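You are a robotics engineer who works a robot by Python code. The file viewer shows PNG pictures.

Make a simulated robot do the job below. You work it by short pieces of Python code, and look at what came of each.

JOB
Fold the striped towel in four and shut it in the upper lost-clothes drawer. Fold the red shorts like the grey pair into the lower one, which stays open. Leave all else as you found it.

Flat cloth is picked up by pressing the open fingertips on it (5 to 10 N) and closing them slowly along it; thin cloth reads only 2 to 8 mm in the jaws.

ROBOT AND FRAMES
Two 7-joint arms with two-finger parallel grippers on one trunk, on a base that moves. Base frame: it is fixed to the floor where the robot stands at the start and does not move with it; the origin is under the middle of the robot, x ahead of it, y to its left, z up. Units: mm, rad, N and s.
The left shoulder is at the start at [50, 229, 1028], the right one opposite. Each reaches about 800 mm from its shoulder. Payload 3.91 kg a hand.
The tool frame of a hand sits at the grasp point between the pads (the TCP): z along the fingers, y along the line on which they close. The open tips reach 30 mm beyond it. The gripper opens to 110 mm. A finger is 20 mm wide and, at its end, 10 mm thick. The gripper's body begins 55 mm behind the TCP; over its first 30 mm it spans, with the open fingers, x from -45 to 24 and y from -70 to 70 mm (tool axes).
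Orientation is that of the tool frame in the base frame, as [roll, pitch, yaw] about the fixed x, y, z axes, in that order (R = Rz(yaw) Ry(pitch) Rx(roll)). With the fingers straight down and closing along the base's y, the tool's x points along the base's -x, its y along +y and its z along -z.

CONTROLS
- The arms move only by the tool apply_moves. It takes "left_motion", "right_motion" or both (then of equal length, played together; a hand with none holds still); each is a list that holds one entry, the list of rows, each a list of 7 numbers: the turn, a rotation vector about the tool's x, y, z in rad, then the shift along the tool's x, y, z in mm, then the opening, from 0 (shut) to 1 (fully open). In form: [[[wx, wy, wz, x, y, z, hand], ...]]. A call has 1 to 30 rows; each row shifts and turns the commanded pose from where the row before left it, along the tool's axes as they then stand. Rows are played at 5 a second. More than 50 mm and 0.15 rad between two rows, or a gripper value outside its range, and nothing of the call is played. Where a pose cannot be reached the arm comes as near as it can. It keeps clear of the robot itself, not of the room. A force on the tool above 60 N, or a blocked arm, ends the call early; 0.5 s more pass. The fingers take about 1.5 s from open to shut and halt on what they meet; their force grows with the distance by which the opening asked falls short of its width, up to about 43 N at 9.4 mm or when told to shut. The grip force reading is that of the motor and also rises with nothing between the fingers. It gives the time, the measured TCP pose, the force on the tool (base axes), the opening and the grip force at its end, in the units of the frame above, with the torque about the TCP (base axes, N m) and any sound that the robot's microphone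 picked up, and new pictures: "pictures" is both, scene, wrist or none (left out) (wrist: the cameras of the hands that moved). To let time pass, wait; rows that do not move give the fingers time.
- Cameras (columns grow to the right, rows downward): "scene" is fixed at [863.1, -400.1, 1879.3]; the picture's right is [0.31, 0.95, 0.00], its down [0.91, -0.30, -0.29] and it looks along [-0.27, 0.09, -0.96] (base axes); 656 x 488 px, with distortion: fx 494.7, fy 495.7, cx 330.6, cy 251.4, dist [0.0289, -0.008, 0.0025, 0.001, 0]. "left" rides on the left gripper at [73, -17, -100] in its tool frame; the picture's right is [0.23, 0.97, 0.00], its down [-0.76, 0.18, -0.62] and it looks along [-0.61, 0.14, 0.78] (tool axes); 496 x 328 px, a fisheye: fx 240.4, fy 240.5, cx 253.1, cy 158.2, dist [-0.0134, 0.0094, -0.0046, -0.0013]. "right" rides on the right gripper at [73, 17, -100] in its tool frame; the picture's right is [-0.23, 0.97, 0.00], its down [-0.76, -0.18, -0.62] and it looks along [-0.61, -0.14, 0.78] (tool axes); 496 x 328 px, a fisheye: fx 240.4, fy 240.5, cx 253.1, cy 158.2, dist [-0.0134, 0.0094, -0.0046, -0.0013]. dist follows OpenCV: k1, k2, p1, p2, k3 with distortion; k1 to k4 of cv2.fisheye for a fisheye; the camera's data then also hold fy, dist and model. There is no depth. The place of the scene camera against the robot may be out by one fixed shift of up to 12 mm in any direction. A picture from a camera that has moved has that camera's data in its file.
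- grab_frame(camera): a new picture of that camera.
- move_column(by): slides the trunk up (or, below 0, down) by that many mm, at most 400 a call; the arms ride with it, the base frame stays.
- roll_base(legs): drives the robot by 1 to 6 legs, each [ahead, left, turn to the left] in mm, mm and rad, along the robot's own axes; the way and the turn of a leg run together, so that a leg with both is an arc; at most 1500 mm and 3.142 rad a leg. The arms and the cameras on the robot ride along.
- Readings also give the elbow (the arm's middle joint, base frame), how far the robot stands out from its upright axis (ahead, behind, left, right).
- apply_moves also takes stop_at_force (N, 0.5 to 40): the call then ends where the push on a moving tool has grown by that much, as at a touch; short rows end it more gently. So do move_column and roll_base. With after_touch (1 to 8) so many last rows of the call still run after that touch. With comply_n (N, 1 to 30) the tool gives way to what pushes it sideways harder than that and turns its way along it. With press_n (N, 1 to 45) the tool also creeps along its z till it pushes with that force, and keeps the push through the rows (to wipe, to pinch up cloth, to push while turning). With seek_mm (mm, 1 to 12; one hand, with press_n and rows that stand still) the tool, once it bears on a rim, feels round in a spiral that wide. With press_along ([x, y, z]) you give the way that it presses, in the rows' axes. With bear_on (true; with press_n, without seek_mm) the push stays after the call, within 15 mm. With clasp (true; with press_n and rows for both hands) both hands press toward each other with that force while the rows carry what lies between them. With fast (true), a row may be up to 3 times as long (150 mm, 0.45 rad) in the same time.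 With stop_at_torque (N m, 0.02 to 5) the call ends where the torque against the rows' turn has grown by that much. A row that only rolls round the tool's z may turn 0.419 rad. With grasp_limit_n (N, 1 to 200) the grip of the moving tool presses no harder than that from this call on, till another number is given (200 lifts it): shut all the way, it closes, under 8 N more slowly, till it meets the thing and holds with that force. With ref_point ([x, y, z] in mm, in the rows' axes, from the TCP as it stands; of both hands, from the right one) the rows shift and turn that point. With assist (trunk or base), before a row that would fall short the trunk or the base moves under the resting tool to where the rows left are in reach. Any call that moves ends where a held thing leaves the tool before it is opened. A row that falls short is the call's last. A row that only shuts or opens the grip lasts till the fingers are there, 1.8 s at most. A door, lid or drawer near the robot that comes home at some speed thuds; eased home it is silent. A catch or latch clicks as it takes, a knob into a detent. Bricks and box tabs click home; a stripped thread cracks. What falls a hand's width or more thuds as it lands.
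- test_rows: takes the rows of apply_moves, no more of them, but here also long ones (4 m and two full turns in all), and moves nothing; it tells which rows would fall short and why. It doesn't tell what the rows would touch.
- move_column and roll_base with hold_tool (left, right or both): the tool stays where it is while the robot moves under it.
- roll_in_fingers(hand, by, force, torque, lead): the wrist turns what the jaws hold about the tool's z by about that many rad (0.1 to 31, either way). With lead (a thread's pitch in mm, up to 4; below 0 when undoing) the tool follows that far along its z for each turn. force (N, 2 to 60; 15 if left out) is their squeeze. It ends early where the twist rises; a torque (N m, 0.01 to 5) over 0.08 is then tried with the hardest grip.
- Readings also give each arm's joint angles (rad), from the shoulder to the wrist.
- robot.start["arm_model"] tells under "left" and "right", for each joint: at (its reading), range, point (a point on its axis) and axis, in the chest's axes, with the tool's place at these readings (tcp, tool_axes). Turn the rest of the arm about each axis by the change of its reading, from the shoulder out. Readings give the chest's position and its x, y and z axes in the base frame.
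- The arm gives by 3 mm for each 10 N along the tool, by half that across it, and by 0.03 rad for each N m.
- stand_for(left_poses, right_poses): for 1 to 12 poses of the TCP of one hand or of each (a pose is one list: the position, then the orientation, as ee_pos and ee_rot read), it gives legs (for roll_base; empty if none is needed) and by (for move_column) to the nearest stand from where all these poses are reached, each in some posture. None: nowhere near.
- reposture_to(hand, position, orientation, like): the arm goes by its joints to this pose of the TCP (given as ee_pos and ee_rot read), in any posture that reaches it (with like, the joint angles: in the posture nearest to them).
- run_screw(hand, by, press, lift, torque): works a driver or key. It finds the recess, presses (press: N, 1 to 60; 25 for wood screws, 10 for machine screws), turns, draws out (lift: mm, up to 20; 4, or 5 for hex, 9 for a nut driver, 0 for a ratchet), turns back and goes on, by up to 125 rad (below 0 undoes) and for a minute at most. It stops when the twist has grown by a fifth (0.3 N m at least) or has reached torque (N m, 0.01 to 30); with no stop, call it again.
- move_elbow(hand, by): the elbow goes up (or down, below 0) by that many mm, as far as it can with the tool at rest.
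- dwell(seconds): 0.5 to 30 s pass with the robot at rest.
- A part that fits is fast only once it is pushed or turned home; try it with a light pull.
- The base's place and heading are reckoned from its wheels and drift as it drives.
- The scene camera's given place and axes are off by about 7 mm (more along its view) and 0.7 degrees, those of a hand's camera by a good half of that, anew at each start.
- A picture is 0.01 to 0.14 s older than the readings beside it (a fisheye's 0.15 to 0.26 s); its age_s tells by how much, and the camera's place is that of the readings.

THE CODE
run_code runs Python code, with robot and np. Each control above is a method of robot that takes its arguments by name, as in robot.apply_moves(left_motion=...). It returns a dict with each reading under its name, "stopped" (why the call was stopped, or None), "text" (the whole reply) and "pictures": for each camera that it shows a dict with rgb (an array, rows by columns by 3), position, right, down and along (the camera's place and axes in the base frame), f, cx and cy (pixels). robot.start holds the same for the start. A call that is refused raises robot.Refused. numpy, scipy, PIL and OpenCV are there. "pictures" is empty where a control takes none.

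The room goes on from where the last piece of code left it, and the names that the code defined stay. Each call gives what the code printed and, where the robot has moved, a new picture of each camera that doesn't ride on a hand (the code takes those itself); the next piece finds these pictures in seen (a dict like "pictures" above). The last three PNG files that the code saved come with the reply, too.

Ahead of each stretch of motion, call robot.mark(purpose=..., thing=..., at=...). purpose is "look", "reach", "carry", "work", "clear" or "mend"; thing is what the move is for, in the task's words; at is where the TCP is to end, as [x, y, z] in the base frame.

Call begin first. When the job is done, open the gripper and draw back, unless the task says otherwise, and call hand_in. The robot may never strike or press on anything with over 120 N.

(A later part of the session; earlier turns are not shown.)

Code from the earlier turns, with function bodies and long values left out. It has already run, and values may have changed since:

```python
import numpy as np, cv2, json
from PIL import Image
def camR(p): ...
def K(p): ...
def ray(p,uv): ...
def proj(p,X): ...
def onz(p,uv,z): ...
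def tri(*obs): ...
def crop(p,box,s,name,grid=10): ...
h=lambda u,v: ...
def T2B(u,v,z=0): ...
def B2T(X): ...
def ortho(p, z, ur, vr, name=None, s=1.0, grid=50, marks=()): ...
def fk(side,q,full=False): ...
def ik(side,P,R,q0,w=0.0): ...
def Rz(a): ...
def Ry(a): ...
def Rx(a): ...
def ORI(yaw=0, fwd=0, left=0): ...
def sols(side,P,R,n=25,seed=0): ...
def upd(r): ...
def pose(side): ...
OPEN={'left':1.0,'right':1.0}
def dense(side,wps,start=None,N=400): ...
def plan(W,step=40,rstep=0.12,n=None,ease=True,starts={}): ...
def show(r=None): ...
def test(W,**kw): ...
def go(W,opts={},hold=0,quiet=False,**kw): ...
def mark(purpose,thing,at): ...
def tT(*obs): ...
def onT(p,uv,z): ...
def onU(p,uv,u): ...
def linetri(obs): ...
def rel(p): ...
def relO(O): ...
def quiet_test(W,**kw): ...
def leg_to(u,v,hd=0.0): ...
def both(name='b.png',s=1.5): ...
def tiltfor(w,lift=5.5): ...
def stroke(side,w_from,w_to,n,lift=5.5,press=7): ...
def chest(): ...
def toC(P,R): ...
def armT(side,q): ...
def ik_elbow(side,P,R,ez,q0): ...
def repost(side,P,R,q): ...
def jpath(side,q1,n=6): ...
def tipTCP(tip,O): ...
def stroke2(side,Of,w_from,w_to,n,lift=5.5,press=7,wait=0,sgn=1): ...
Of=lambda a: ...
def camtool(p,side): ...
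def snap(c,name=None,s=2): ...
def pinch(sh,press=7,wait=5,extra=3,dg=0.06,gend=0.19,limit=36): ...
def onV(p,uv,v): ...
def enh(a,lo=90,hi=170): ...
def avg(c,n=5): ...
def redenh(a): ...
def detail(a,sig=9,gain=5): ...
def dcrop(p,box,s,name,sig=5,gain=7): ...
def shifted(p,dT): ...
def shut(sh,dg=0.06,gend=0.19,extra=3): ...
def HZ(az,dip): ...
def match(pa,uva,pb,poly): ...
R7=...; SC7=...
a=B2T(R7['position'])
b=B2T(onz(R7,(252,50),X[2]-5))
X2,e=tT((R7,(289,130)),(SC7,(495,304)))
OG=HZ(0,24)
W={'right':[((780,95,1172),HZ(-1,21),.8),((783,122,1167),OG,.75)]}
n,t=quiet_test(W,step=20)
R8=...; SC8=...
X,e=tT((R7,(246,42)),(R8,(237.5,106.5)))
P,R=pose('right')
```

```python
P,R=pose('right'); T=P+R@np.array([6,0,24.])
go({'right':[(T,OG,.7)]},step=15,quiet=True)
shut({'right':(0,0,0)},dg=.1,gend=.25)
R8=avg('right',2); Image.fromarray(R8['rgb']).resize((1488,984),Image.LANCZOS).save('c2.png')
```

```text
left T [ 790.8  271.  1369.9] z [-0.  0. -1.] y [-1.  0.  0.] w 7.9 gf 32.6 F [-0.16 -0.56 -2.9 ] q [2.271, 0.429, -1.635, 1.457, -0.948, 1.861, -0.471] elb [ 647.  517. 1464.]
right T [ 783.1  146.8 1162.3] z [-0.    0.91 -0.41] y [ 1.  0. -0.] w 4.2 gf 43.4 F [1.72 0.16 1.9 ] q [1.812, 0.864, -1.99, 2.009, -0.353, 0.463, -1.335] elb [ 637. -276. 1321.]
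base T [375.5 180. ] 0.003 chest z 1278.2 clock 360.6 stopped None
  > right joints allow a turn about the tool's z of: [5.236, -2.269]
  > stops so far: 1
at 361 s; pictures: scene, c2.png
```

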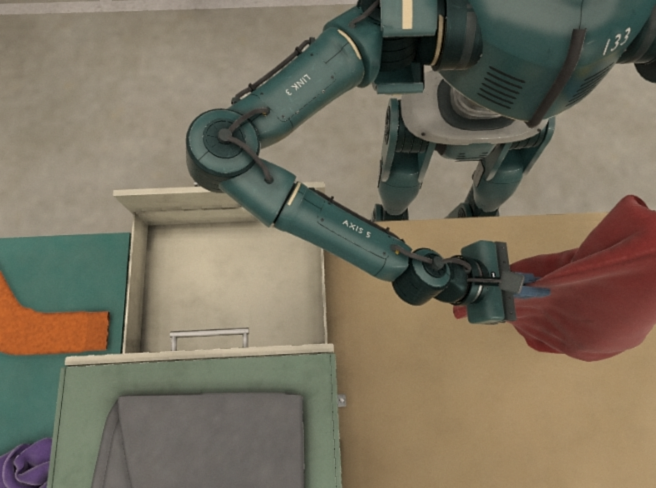

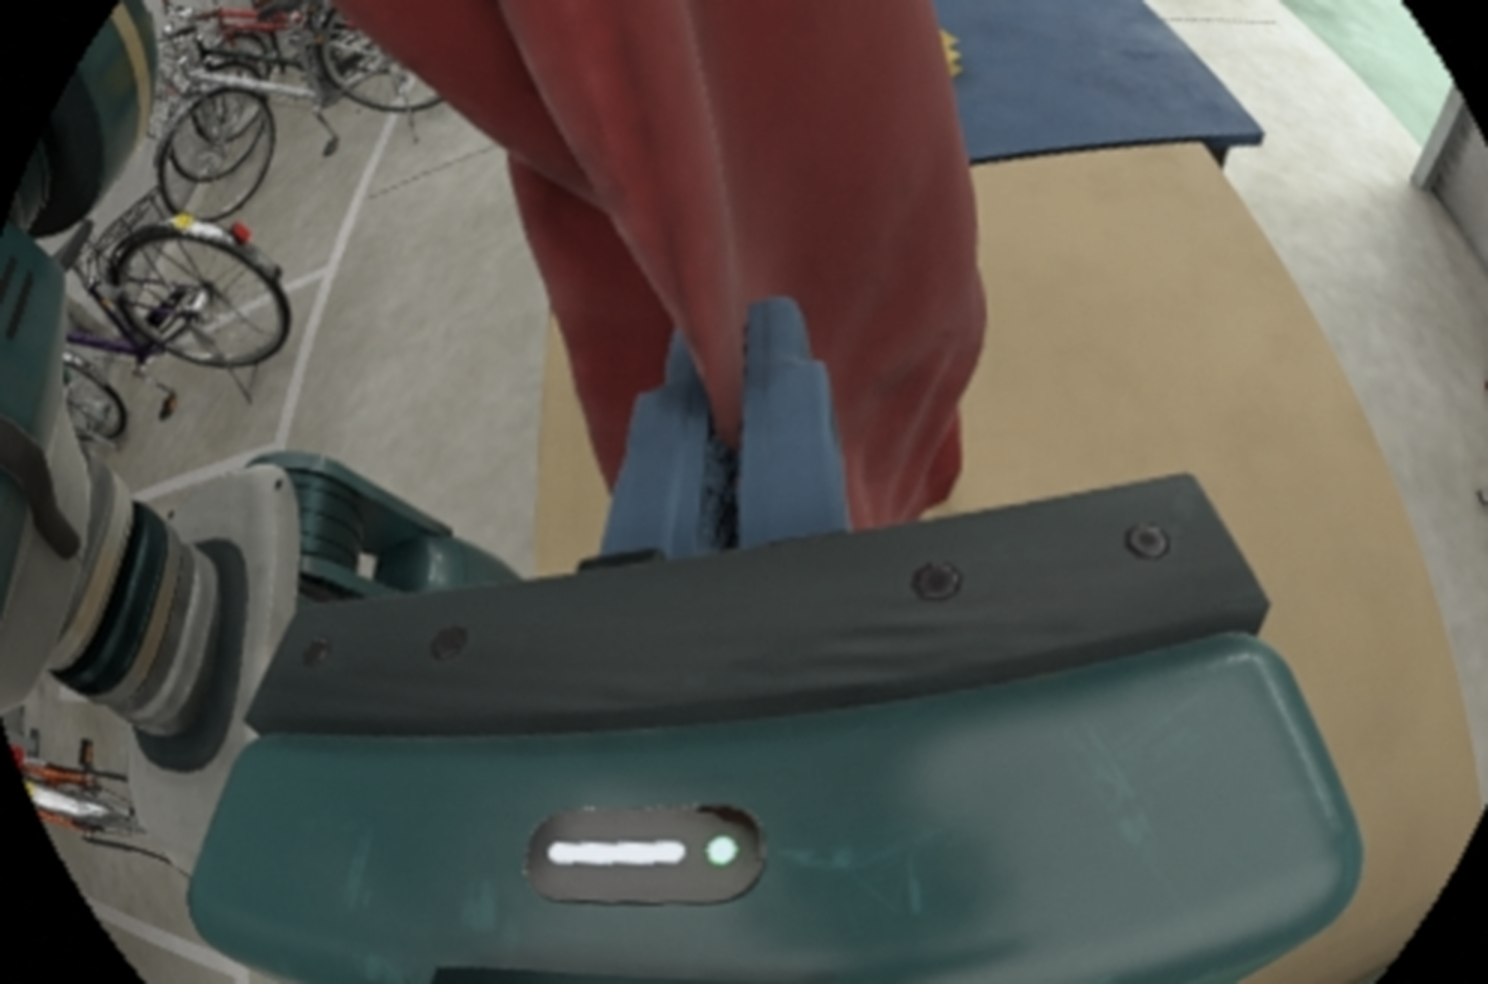

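```python
PL,RL=pose('left'); PR,RR=pose('right')
mL=PL+RL@np.array([0,0,15.]); mR=PR+RR@np.array([0,0,3.]); D=np.linalg.norm(mL-mR); print(D)
def line_pose(mid,ang,dipR,D,tl=0):
    d=np.array([0,np.cos(np.radians(ang)),np.sin(np.radians(ang))]); OL=ORI(90,0,tl); OR=HZ(0,dipR)
    return (np.array(mid)+d*D/2-OL@np.array([0,0,15.]),OL,0),(np.array(mid)-d*D/2-OR@np.array([0,0,3.]),OR,0)
W={'left':[],'right':[]}
for mid,ang,dip in [((780,215,1235),42,42),((765,222,1205),24,60),((750,230,1185),6,80)]:
    a,b=line_pose(mid,ang,dip,D-3,-5 if ang<30 else -2); W['left'].append(a); W['right'].append(b)
n,t=quiet_test(W,step=25); print(n,t)
if 'every row' in t:
    mark('work','red shorts',W['right'][-1][0])
    go(W,step=25,hold=3)
    l,r_=both('b.png'); sc=avg('scene',2); crop(sc,(380,150,656,400),4,'c3.png')
```

```text
228.85521673426052
11 every row is in reach
left T [ 750.4  343.  1211.5] z [ 0.   -0.09 -1.  ] y [-1. -0. -0.] w 7.9 gf 32.3 F [-0.01 -0.73 -1.3 ] q [2.059, 0.866, -1.726, 2.053, -1.154, 1.536, -0.396] elb [ 617.  630. 1378.]
right T [ 749.7  117.  1176.1] z [ 0.01  0.17 -0.98] y [ 1.   -0.    0.01] w 4.2 gf 43.0 F [ 0.26  0.18 -0.7 ] q [2.454, 0.38, -2.285, 2.011, -0.784, 0.904, -0.476] elb [ 622. -153. 1497.]
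base T [375.5 179.9] 0.003 chest z 1278.7 clock 363.7 stopped None
  > left joints allow a turn about the tool's z of: [2.618, -3.665]
  > right joints allow a turn about the tool's z of: [3.84, -2.793]
  > stops so far: 1
at 366 s; pictures: scene, b.png, c3.png
```

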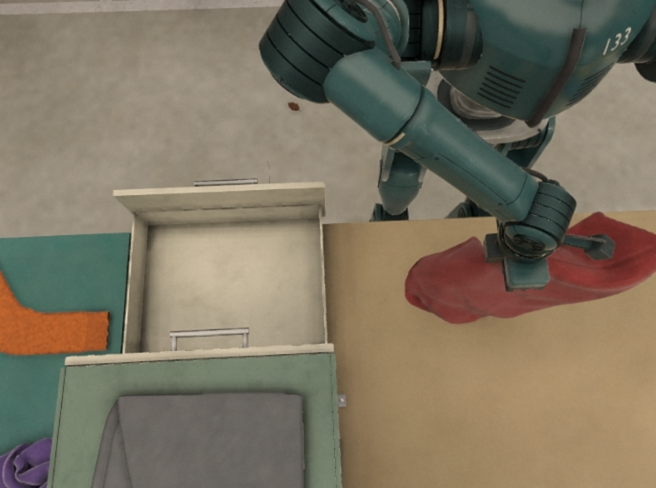

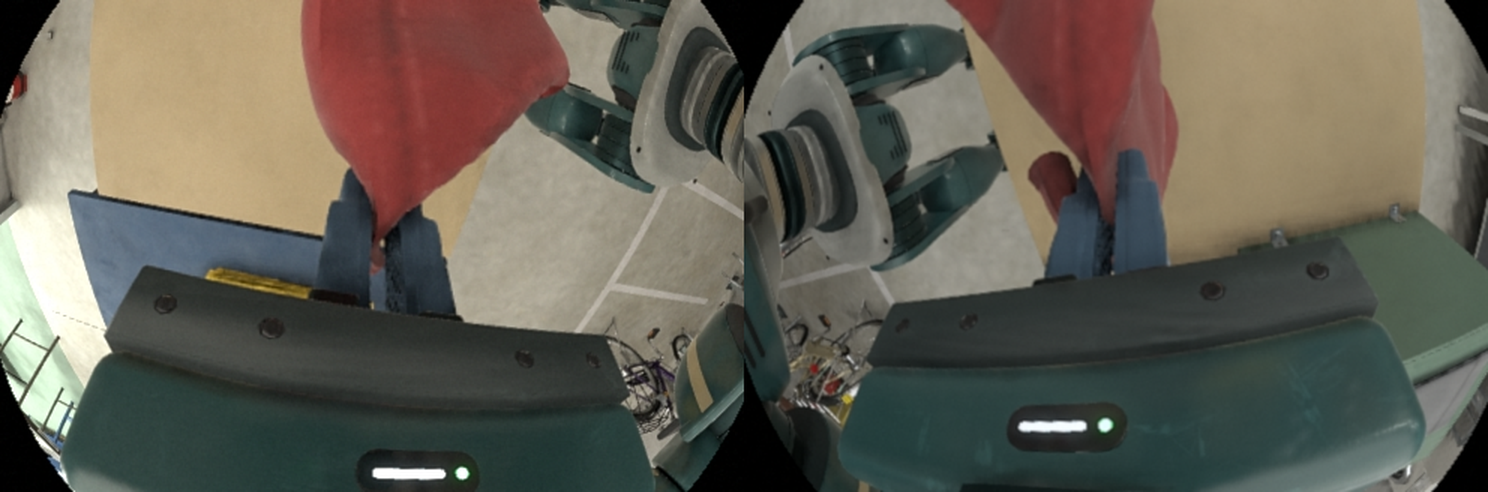

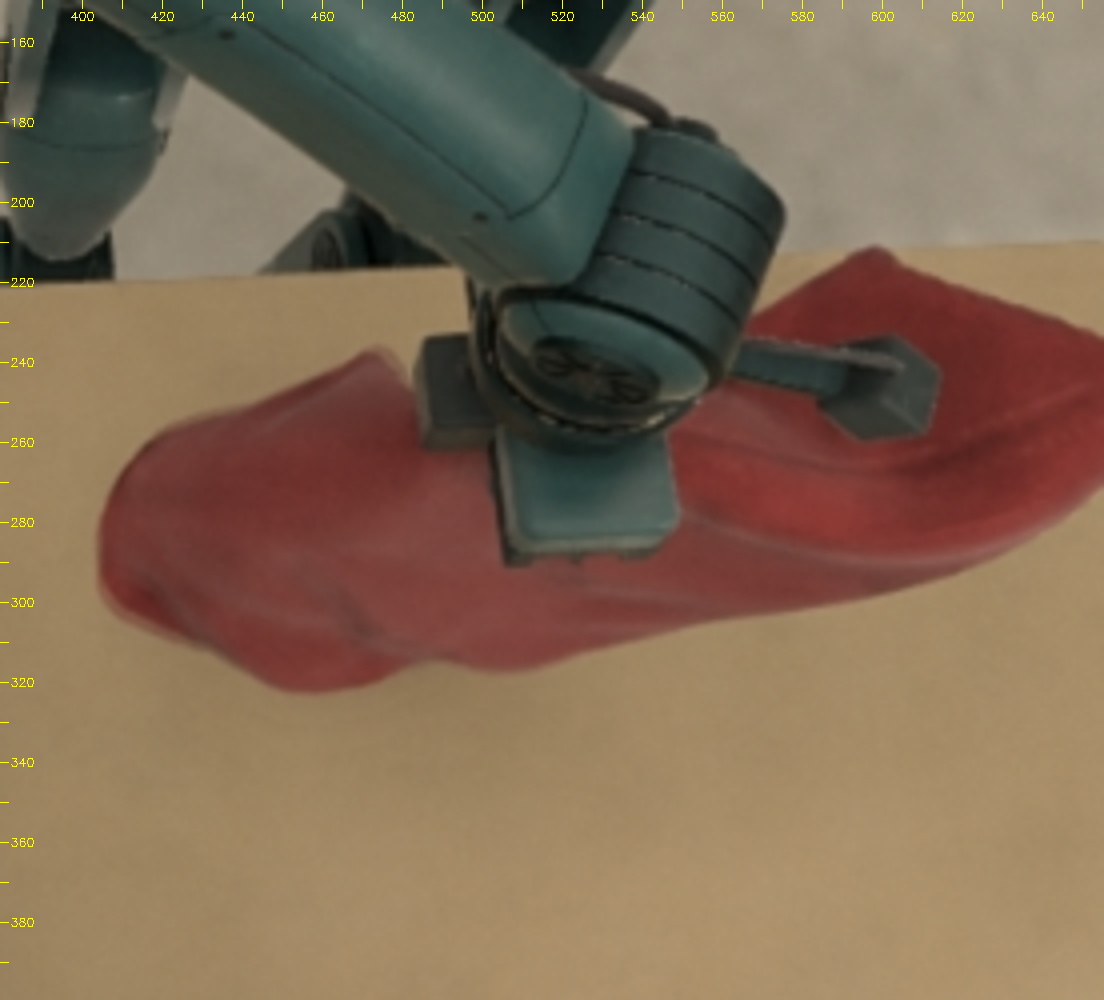

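```python
PR,RR=pose('right'); mR=PR+RR@np.array([0,0,3.])
def leftAt(ang,tl,g,Dd=224):
    OL=ORI(90,0,tl); return (mR+Dd*np.array([0,np.cos(np.radians(ang)),np.sin(np.radians(ang))])-OL@np.array([0,0,15.]),OL,g)
W={'left':[leftAt(-4,-12,0),leftAt(-14,-20,0)]}
n,t=quiet_test(W,step=20); print(n,t)
if 'every row' in t:
    mark('mend','red shorts',W['left'][-1][0])
    go(W,step=20,quiet=True)
    r=upd(robot.apply_moves(left_motion=[[[0,0,0,0,0,0,g] for g in (.2,.35,.5,.65,.8,.8,.8,.8,.8,.8)]])); OPEN['left']=.8; show(r)
    l,r_=both('b.png'); sc=avg('scene',2); crop(sc,(380,150,656,400),4,'c3.png')
```

```text
6 every row is in reach
left T [ 749.4  339.7 1133.1] z [ 0.   -0.34 -0.94] y [-1.  0. -0.] w 88.0 gf 0.1 F [ 0.32 -0.43  0.1 ] q [1.868, 1.028, -1.792, 2.147, -1.264, 1.213, -0.511] elb [ 595.  661. 1326.]
right T [ 749.7  117.  1175.7] z [ 0.01  0.17 -0.99] y [ 1.   -0.    0.01] w 4.2 gf 43.0 F [ 0.34 -0.11 -1.8 ] q [2.456, 0.379, -2.285, 2.009, -0.784, 0.906, -0.476] elb [ 622. -153. 1497.]
base T [375.5 180. ] 0.003 chest z 1278.1 clock 371.2 stopped None
  > left joints allow a turn about the tool's z of: [2.443, -3.665]
  > stops so far: 1
at 373 s; pictures: scene, b.png, c3.png
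```

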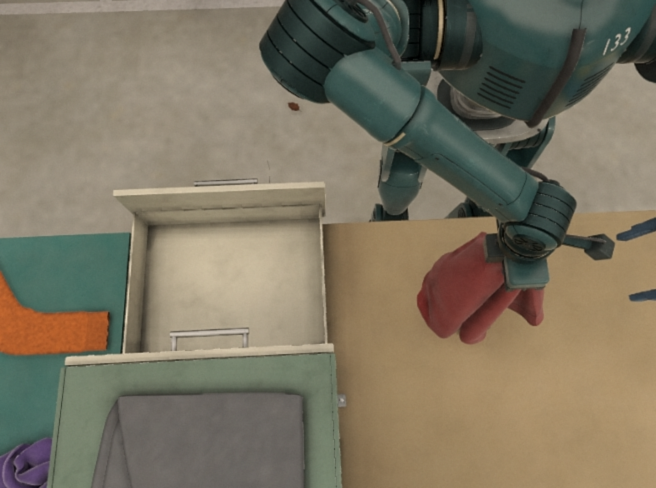

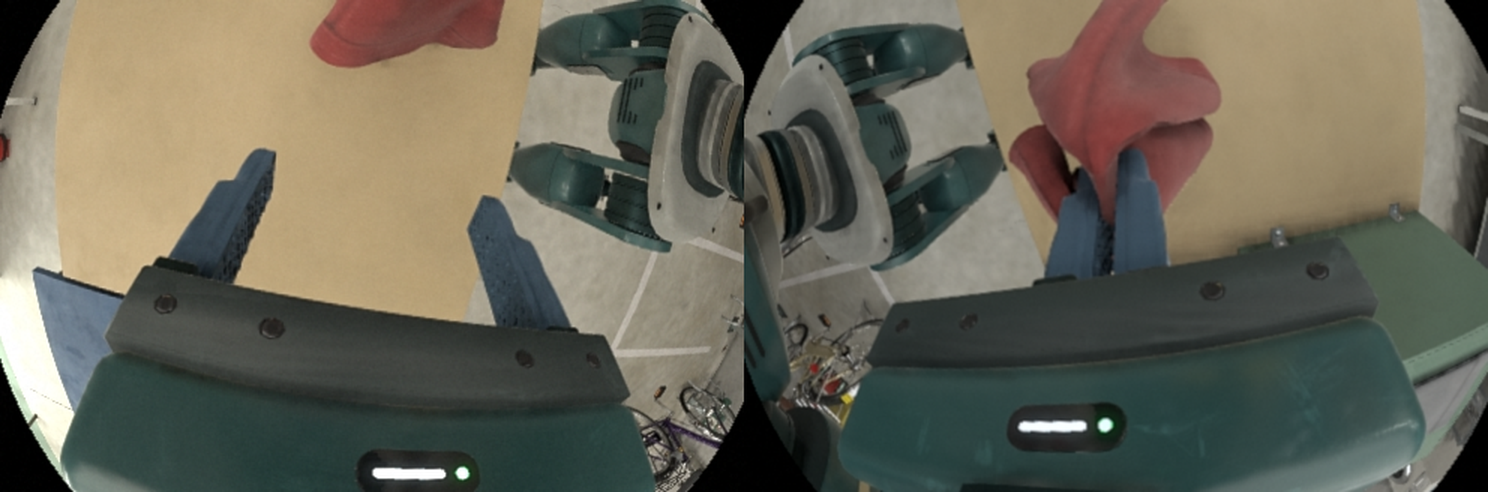

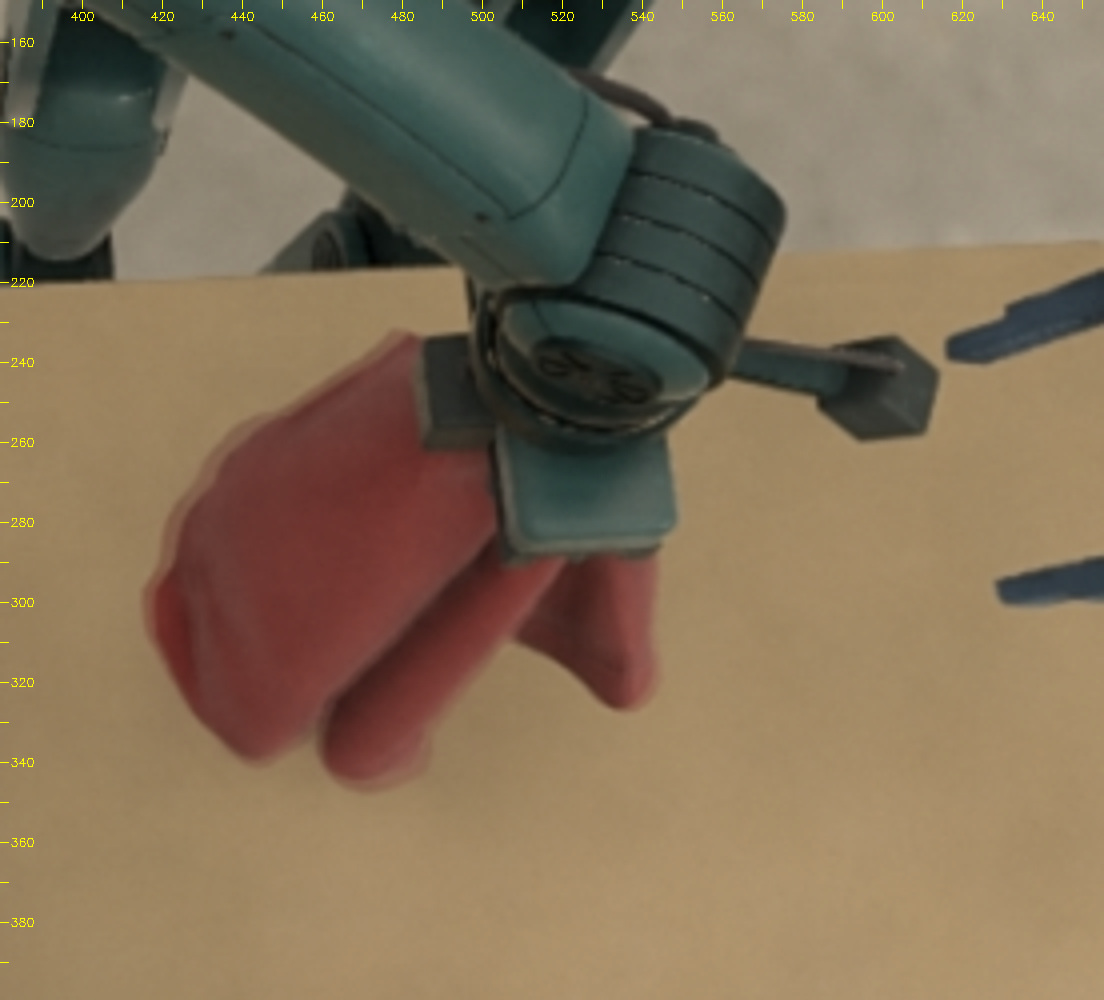

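```python
def HL(az,dip): return Rz(np.radians(az))@ORI(90,0,-(90-dip))   # fingers toward -v turned by az, camera on top
W={'left':[((765,385,1110),HL(5,40),.8),((775,385,1065),HL(10,8),.8)],'right':[((750,117,1235),HZ(0,80),0),((750,117,1290),HZ(0,80),0)]}
n,t=quiet_test(W,step=25); print(n,t)
if 'every row' in t:
    mark('reach','red shorts',(785,230,1060))
    go(W,step=25,hold=4)
    L9=avg('left',3); R9=avg('right',3); SC9=avg('scene',3)
    Image.fromarray(L9['rgb']).resize((1488,984),Image.LANCZOS).save('c1.png'); Image.fromarray(R9['rgb']).resize((992,656),Image.LANCZOS).save('c2.png'); crop(SC9,(380,150,656,400),4,'c3.png')
```

```text
12 every row is in reach
left T [ 775.3  385.6 1064.5] z [ 0.17 -0.98 -0.13] y [-0.98 -0.17  0.  ] w 88.0 gf 0.1 F [-0.06 -0.53  0.3 ] q [1.103, 1.312, -1.649, 1.826, -0.007, 0.841, -2.096] elb [ 511.  700. 1233.]
right T [ 750.4  117.  1290.8] z [-0.    0.17 -0.99] y [ 1.    0.01 -0.  ] w 4.2 gf 43.1 F [ 0.42 -0.4  -1.8 ] q [2.585, 0.426, -2.145, 1.822, -0.604, 1.239, -0.567] elb [ 588. -165. 1518.]
base T [375.5 180. ] 0.003 chest z 1278.4 clock 377.3 stopped None
  > left joints allow a turn about the tool's z of: [1.047, -5.411]
  > right joints allow a turn about the tool's z of: [4.014, -2.793]
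  > stops so far: 1
at 377 s; pictures: scene, c1.png, c2.png, c3.png
```

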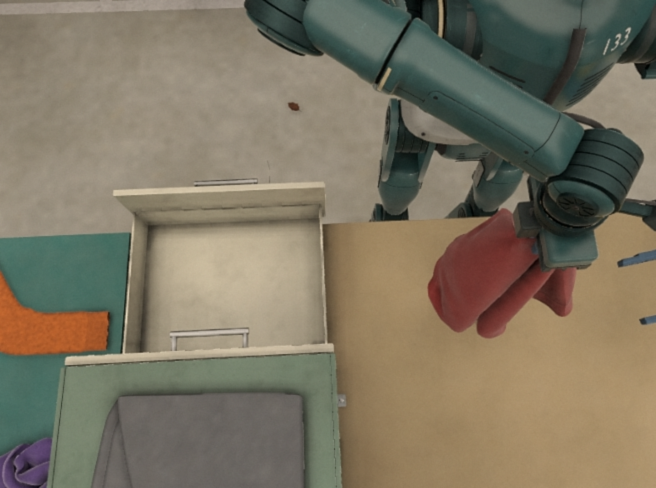

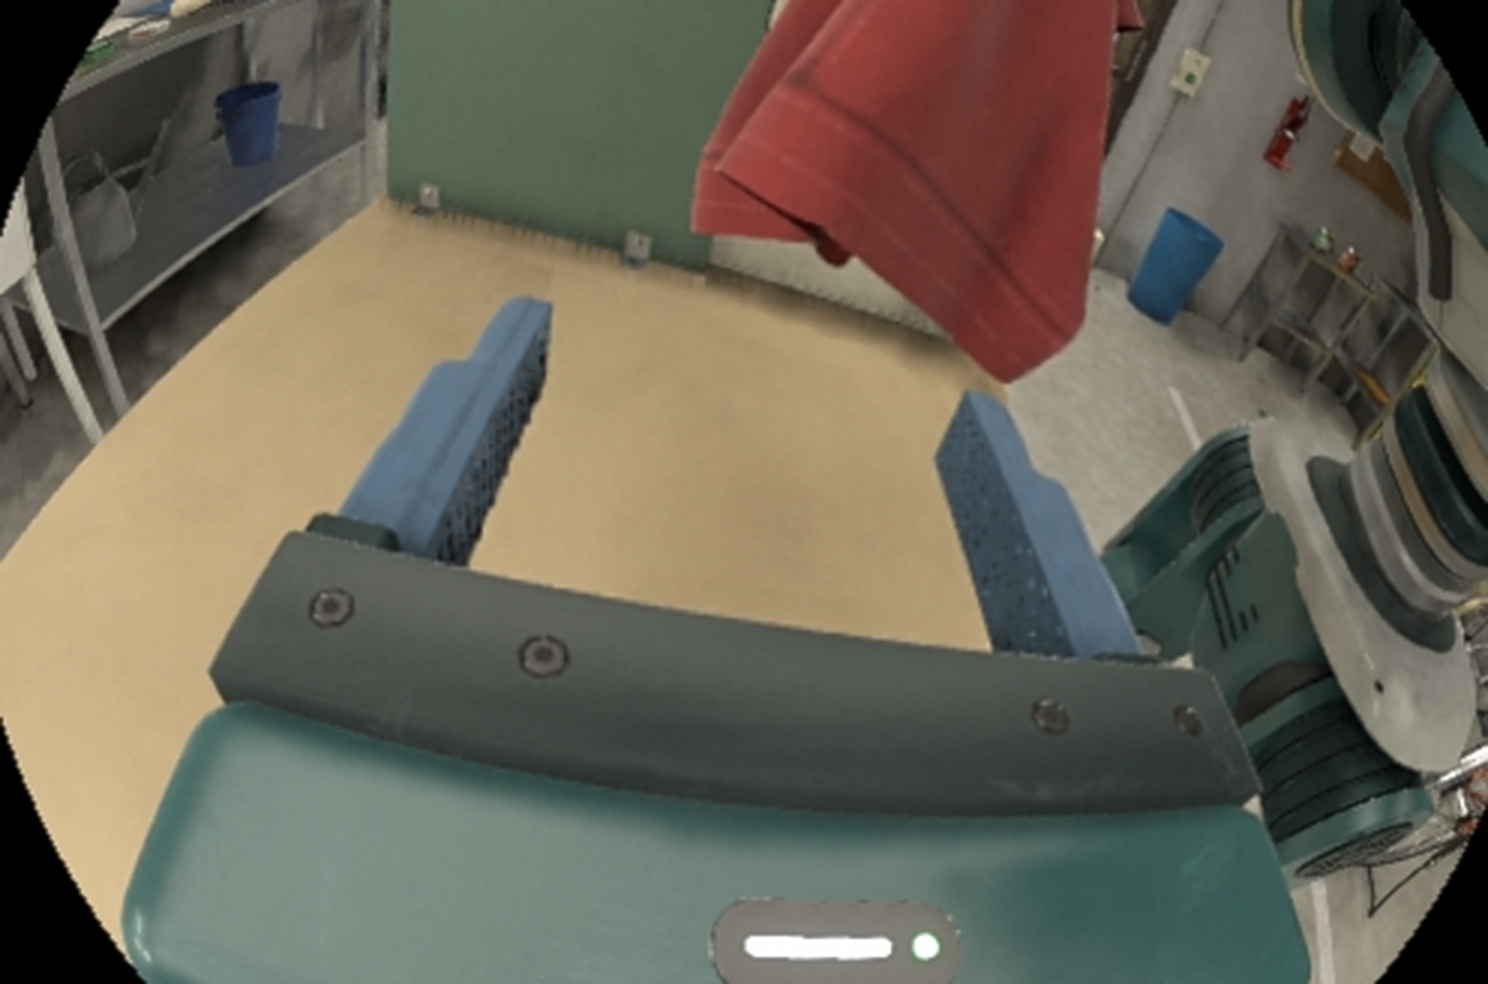

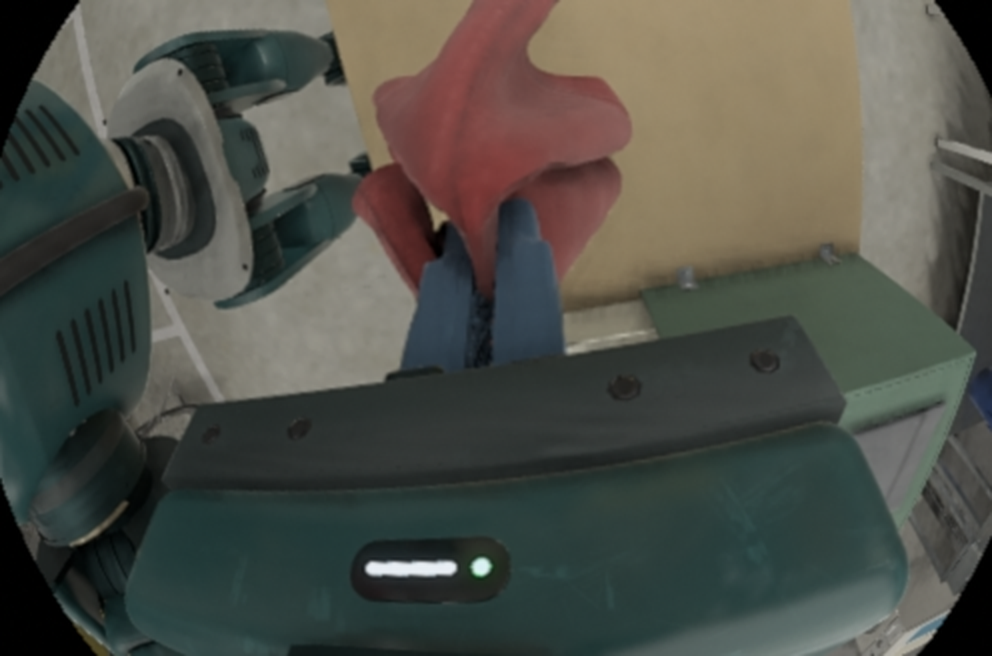

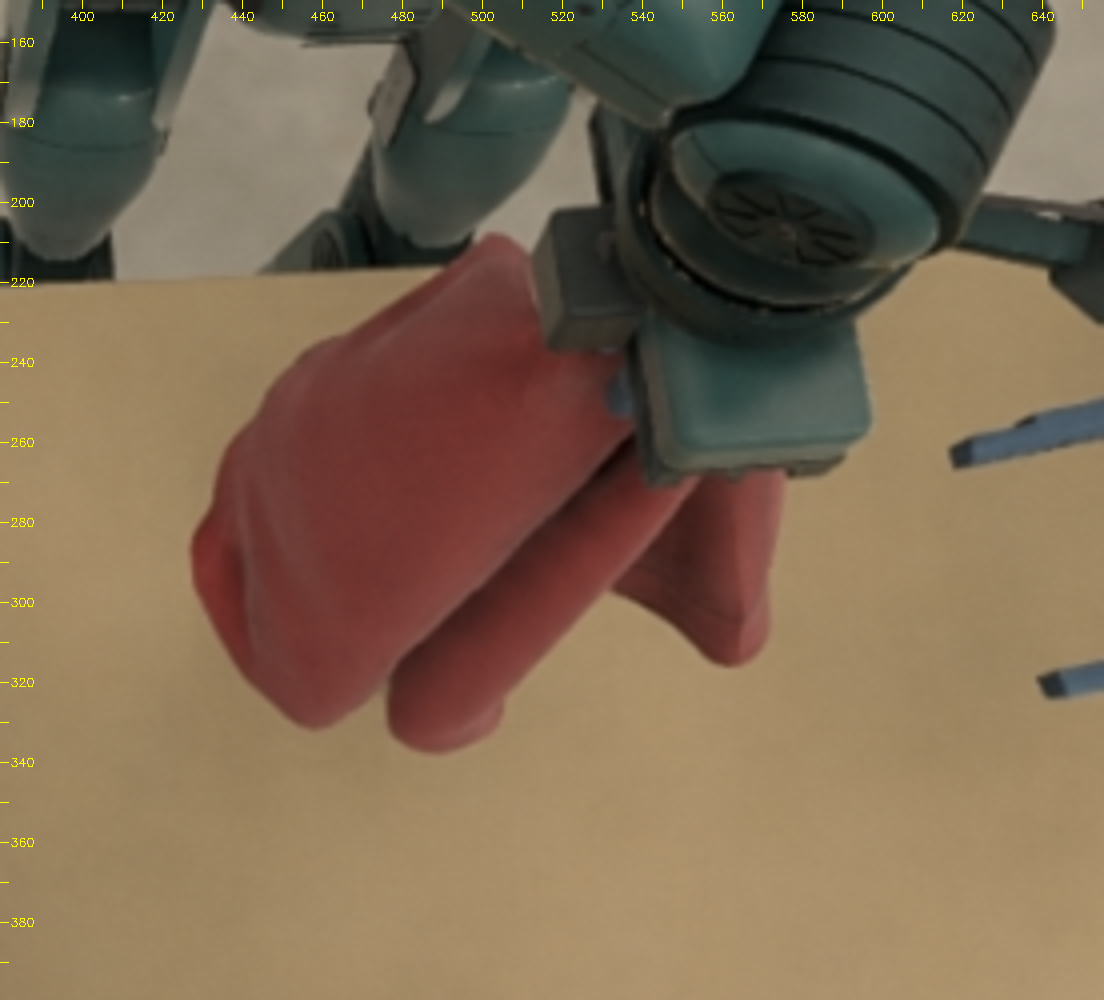

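```python
L9=avg('left',8); SC9=avg('scene',6); R9=avg('right',4)
dcrop(L9,(220,0,390,135),8,'c1.png'); dcrop(SC9,(420,200,590,345),7,'c3.png',sig=3); crop(L9,(220,0,390,135),7,'c2.png')
print('mid edge',tT((L9,(238,56)),(SC9,(563,316))))
print('near tip',tT((L9,(335,127)),(R9,(188,50))))
print('far fold',tT((L9,(231.5,77)),(SC9,(497,335))),tT((L9,(231.5,77)),(R9,(312,55))))
```

```text
mid edge (array([ 820.6,  232.7, 1053.8]), [0.1, 0.1])
near tip (array([651.5, 177.5, 975.6]), [17.1, 17.1])
far fold (array([839.2, 144.3, 979.7]), [0.3, 0.3]) (array([846.2, 121.4, 967.9]), [2.4, 2.4])
at 377 s; pictures: c1.png, c3.png, c2.png
```

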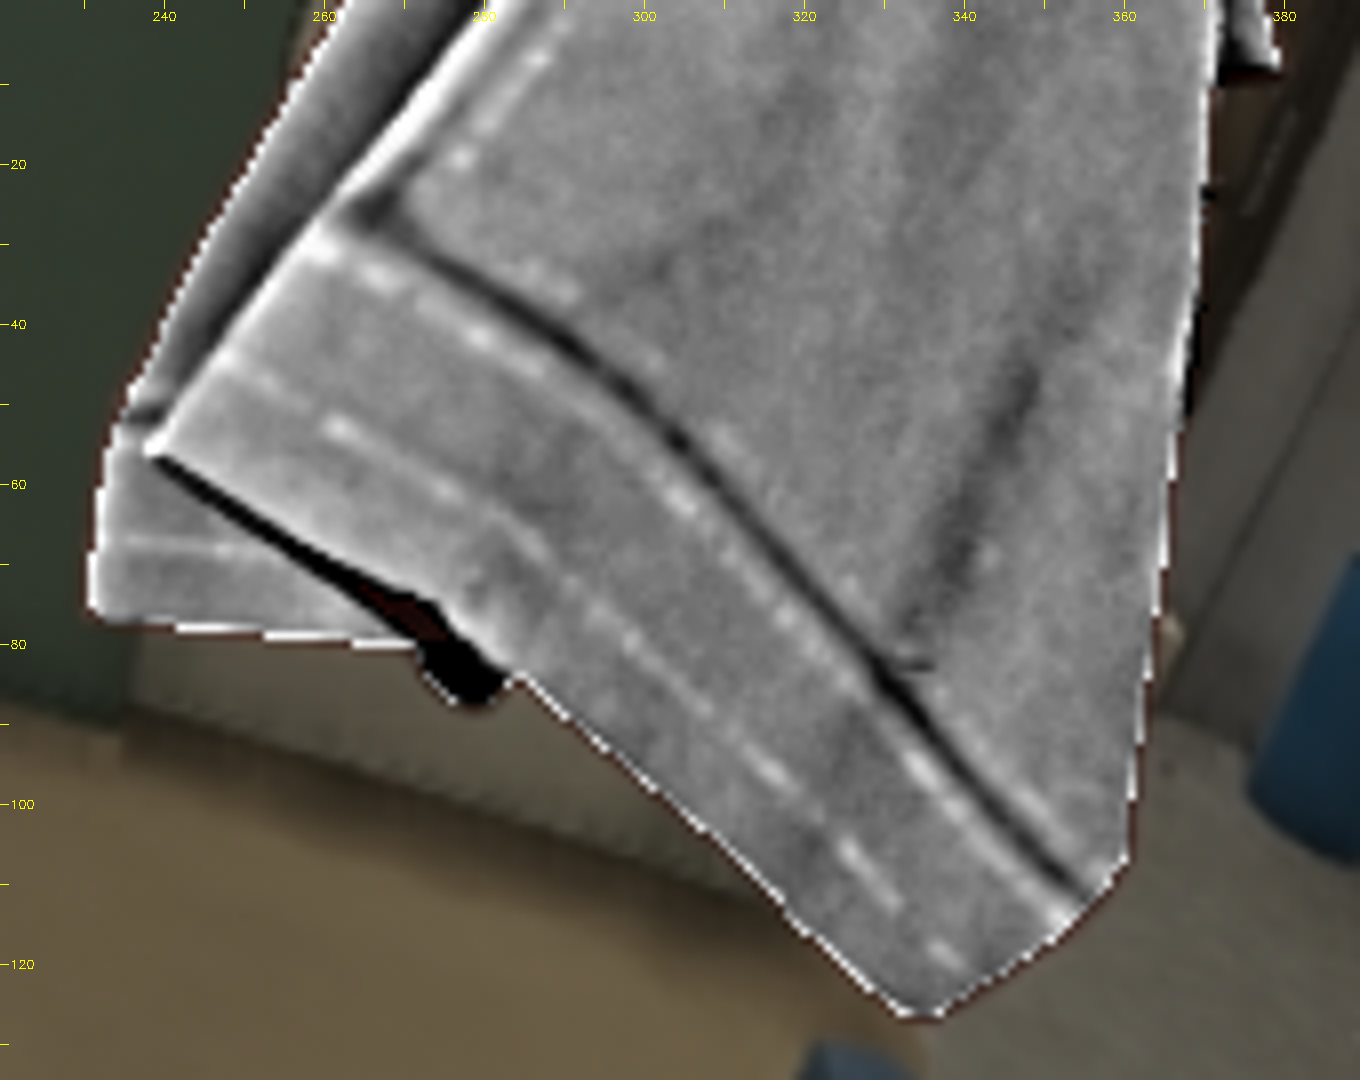

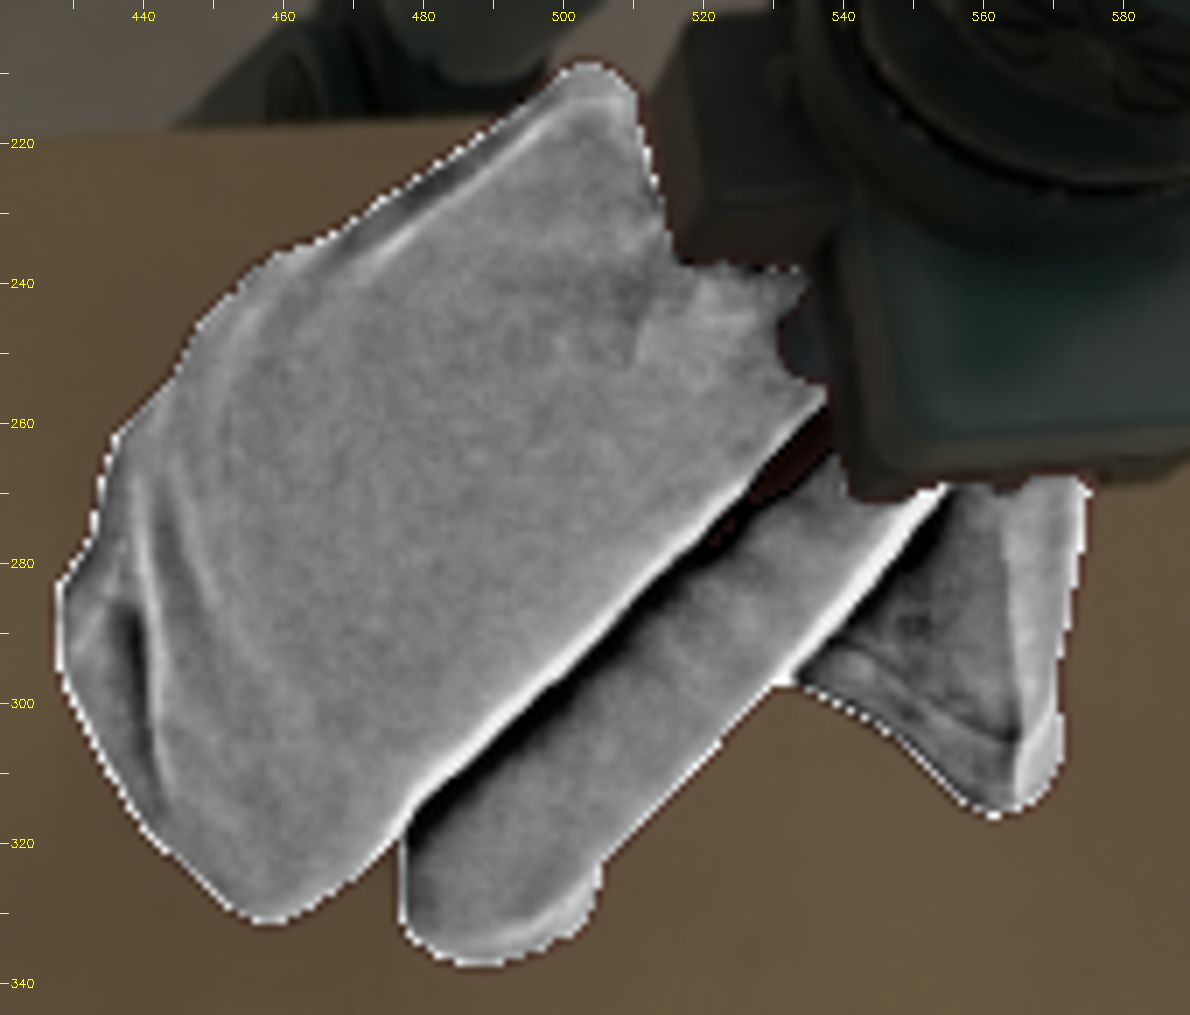

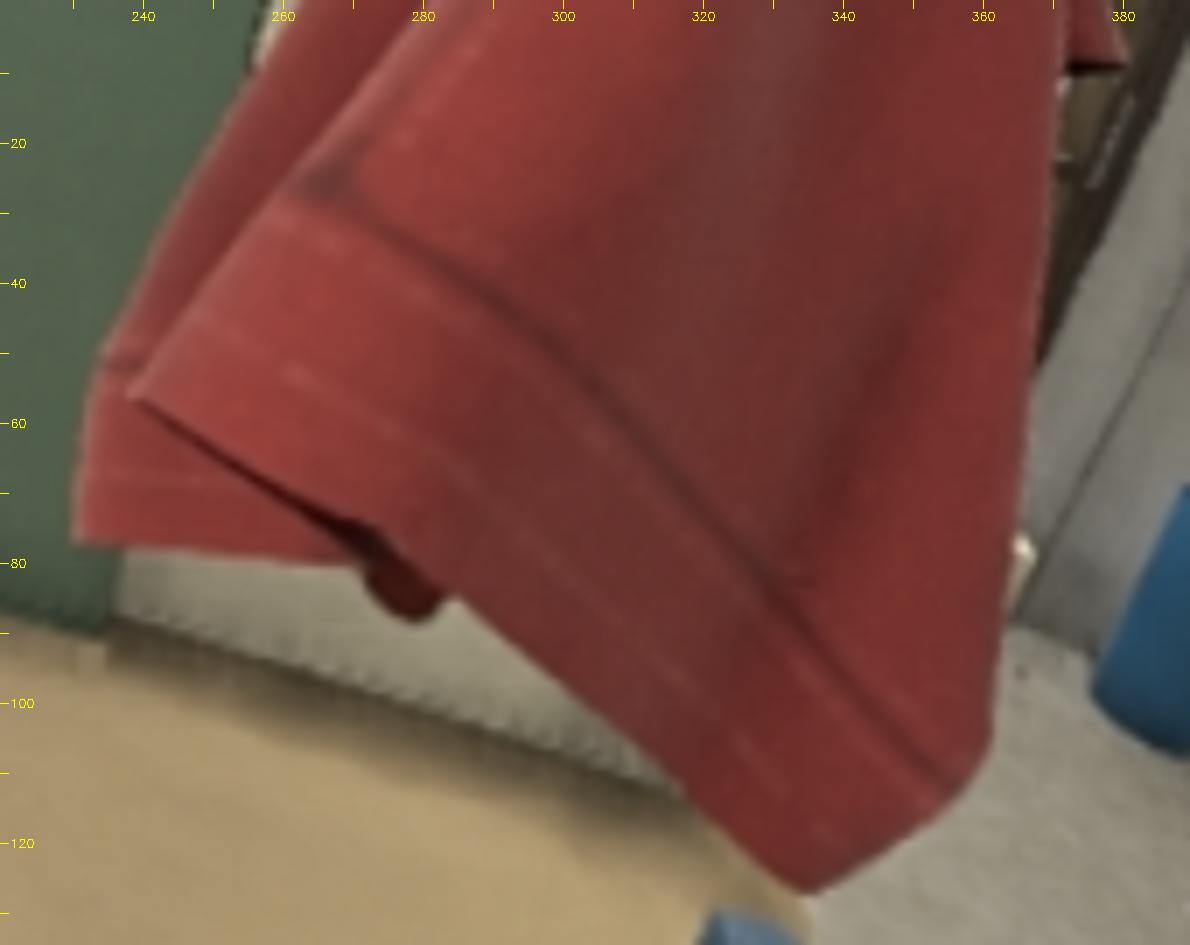

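```python
def HLr(az,dip,roll): return HL(az,dip)@Rz(np.radians(roll))
for sg in (1,-1):
    W={'left':[((815,370,1085),HLr(-5,15,60*sg),.8),((845,330,1100),HLr(-22,22,120*sg),.8),((858,280,1100),HLr(-36,26,180*sg),.8)]}
    print(sg,quiet_test(W,rstep=.135))
```

```text
1 (30, 'left hand would fall short: row 18, 19, 20, 21, 22, 23, 24, 25, 26, 27, 28, 29, 30 (row 18: joint 6, 7 at its end (1 is at the shoulder); short by 5.0 mm and 0.122 rad; another posture of the arm reaches the last pose; with assist the robot looks for a place from which the rows are in reach)')
-1 (26, 'every row is in reach')
at 377 s; pictures: scene
```

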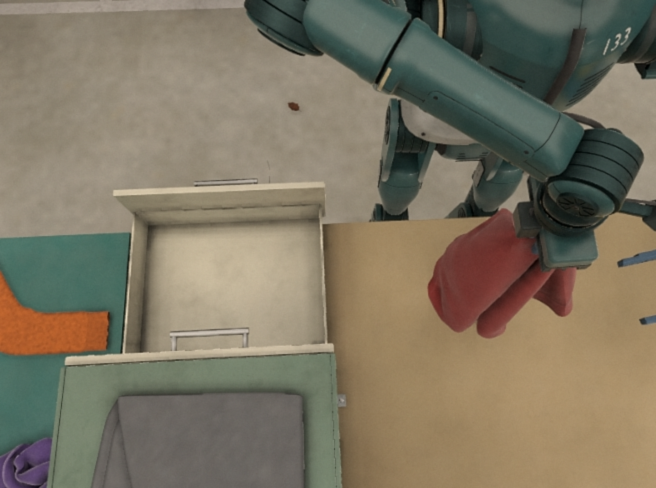

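```python
go(W,rstep=.135)
L10=avg('left',6); SC10=avg('scene',2)
Image.fromarray(L10['rgb']).resize((1488,984),Image.LANCZOS).save('c1.png'); dcrop(L10,(130,0,400,200),5,'c2.png')
```

```text
left T [ 858.5  279.4 1099.9] z [-0.53 -0.73 -0.44] y [ 0.81 -0.59  0.  ] w 88.0 gf 0.0 F [ 0.27 -0.24  0.6 ] q [1.681, 0.478, -2.161, 1.086, -0.103, 1.501, 1.14] elb [ 707.  534. 1298.]
right T [ 750.5  117.1 1290.7] z [-0.    0.17 -0.99] y [ 1.    0.01 -0.  ] w 4.2 gf 42.6 F [ 0.39 -0.31 -1.8 ] q [2.585, 0.424, -2.145, 1.82, -0.604, 1.239, -0.567] elb [ 588. -165. 1518.]
base T [375.5 180. ] 0.003 chest z 1278.3 clock 383.0 stopped None
  > left joints allow a turn about the tool's z of: [4.538, -1.92]
  > stops so far: 1
at 383 s; pictures: scene, c1.png, c2.png
```

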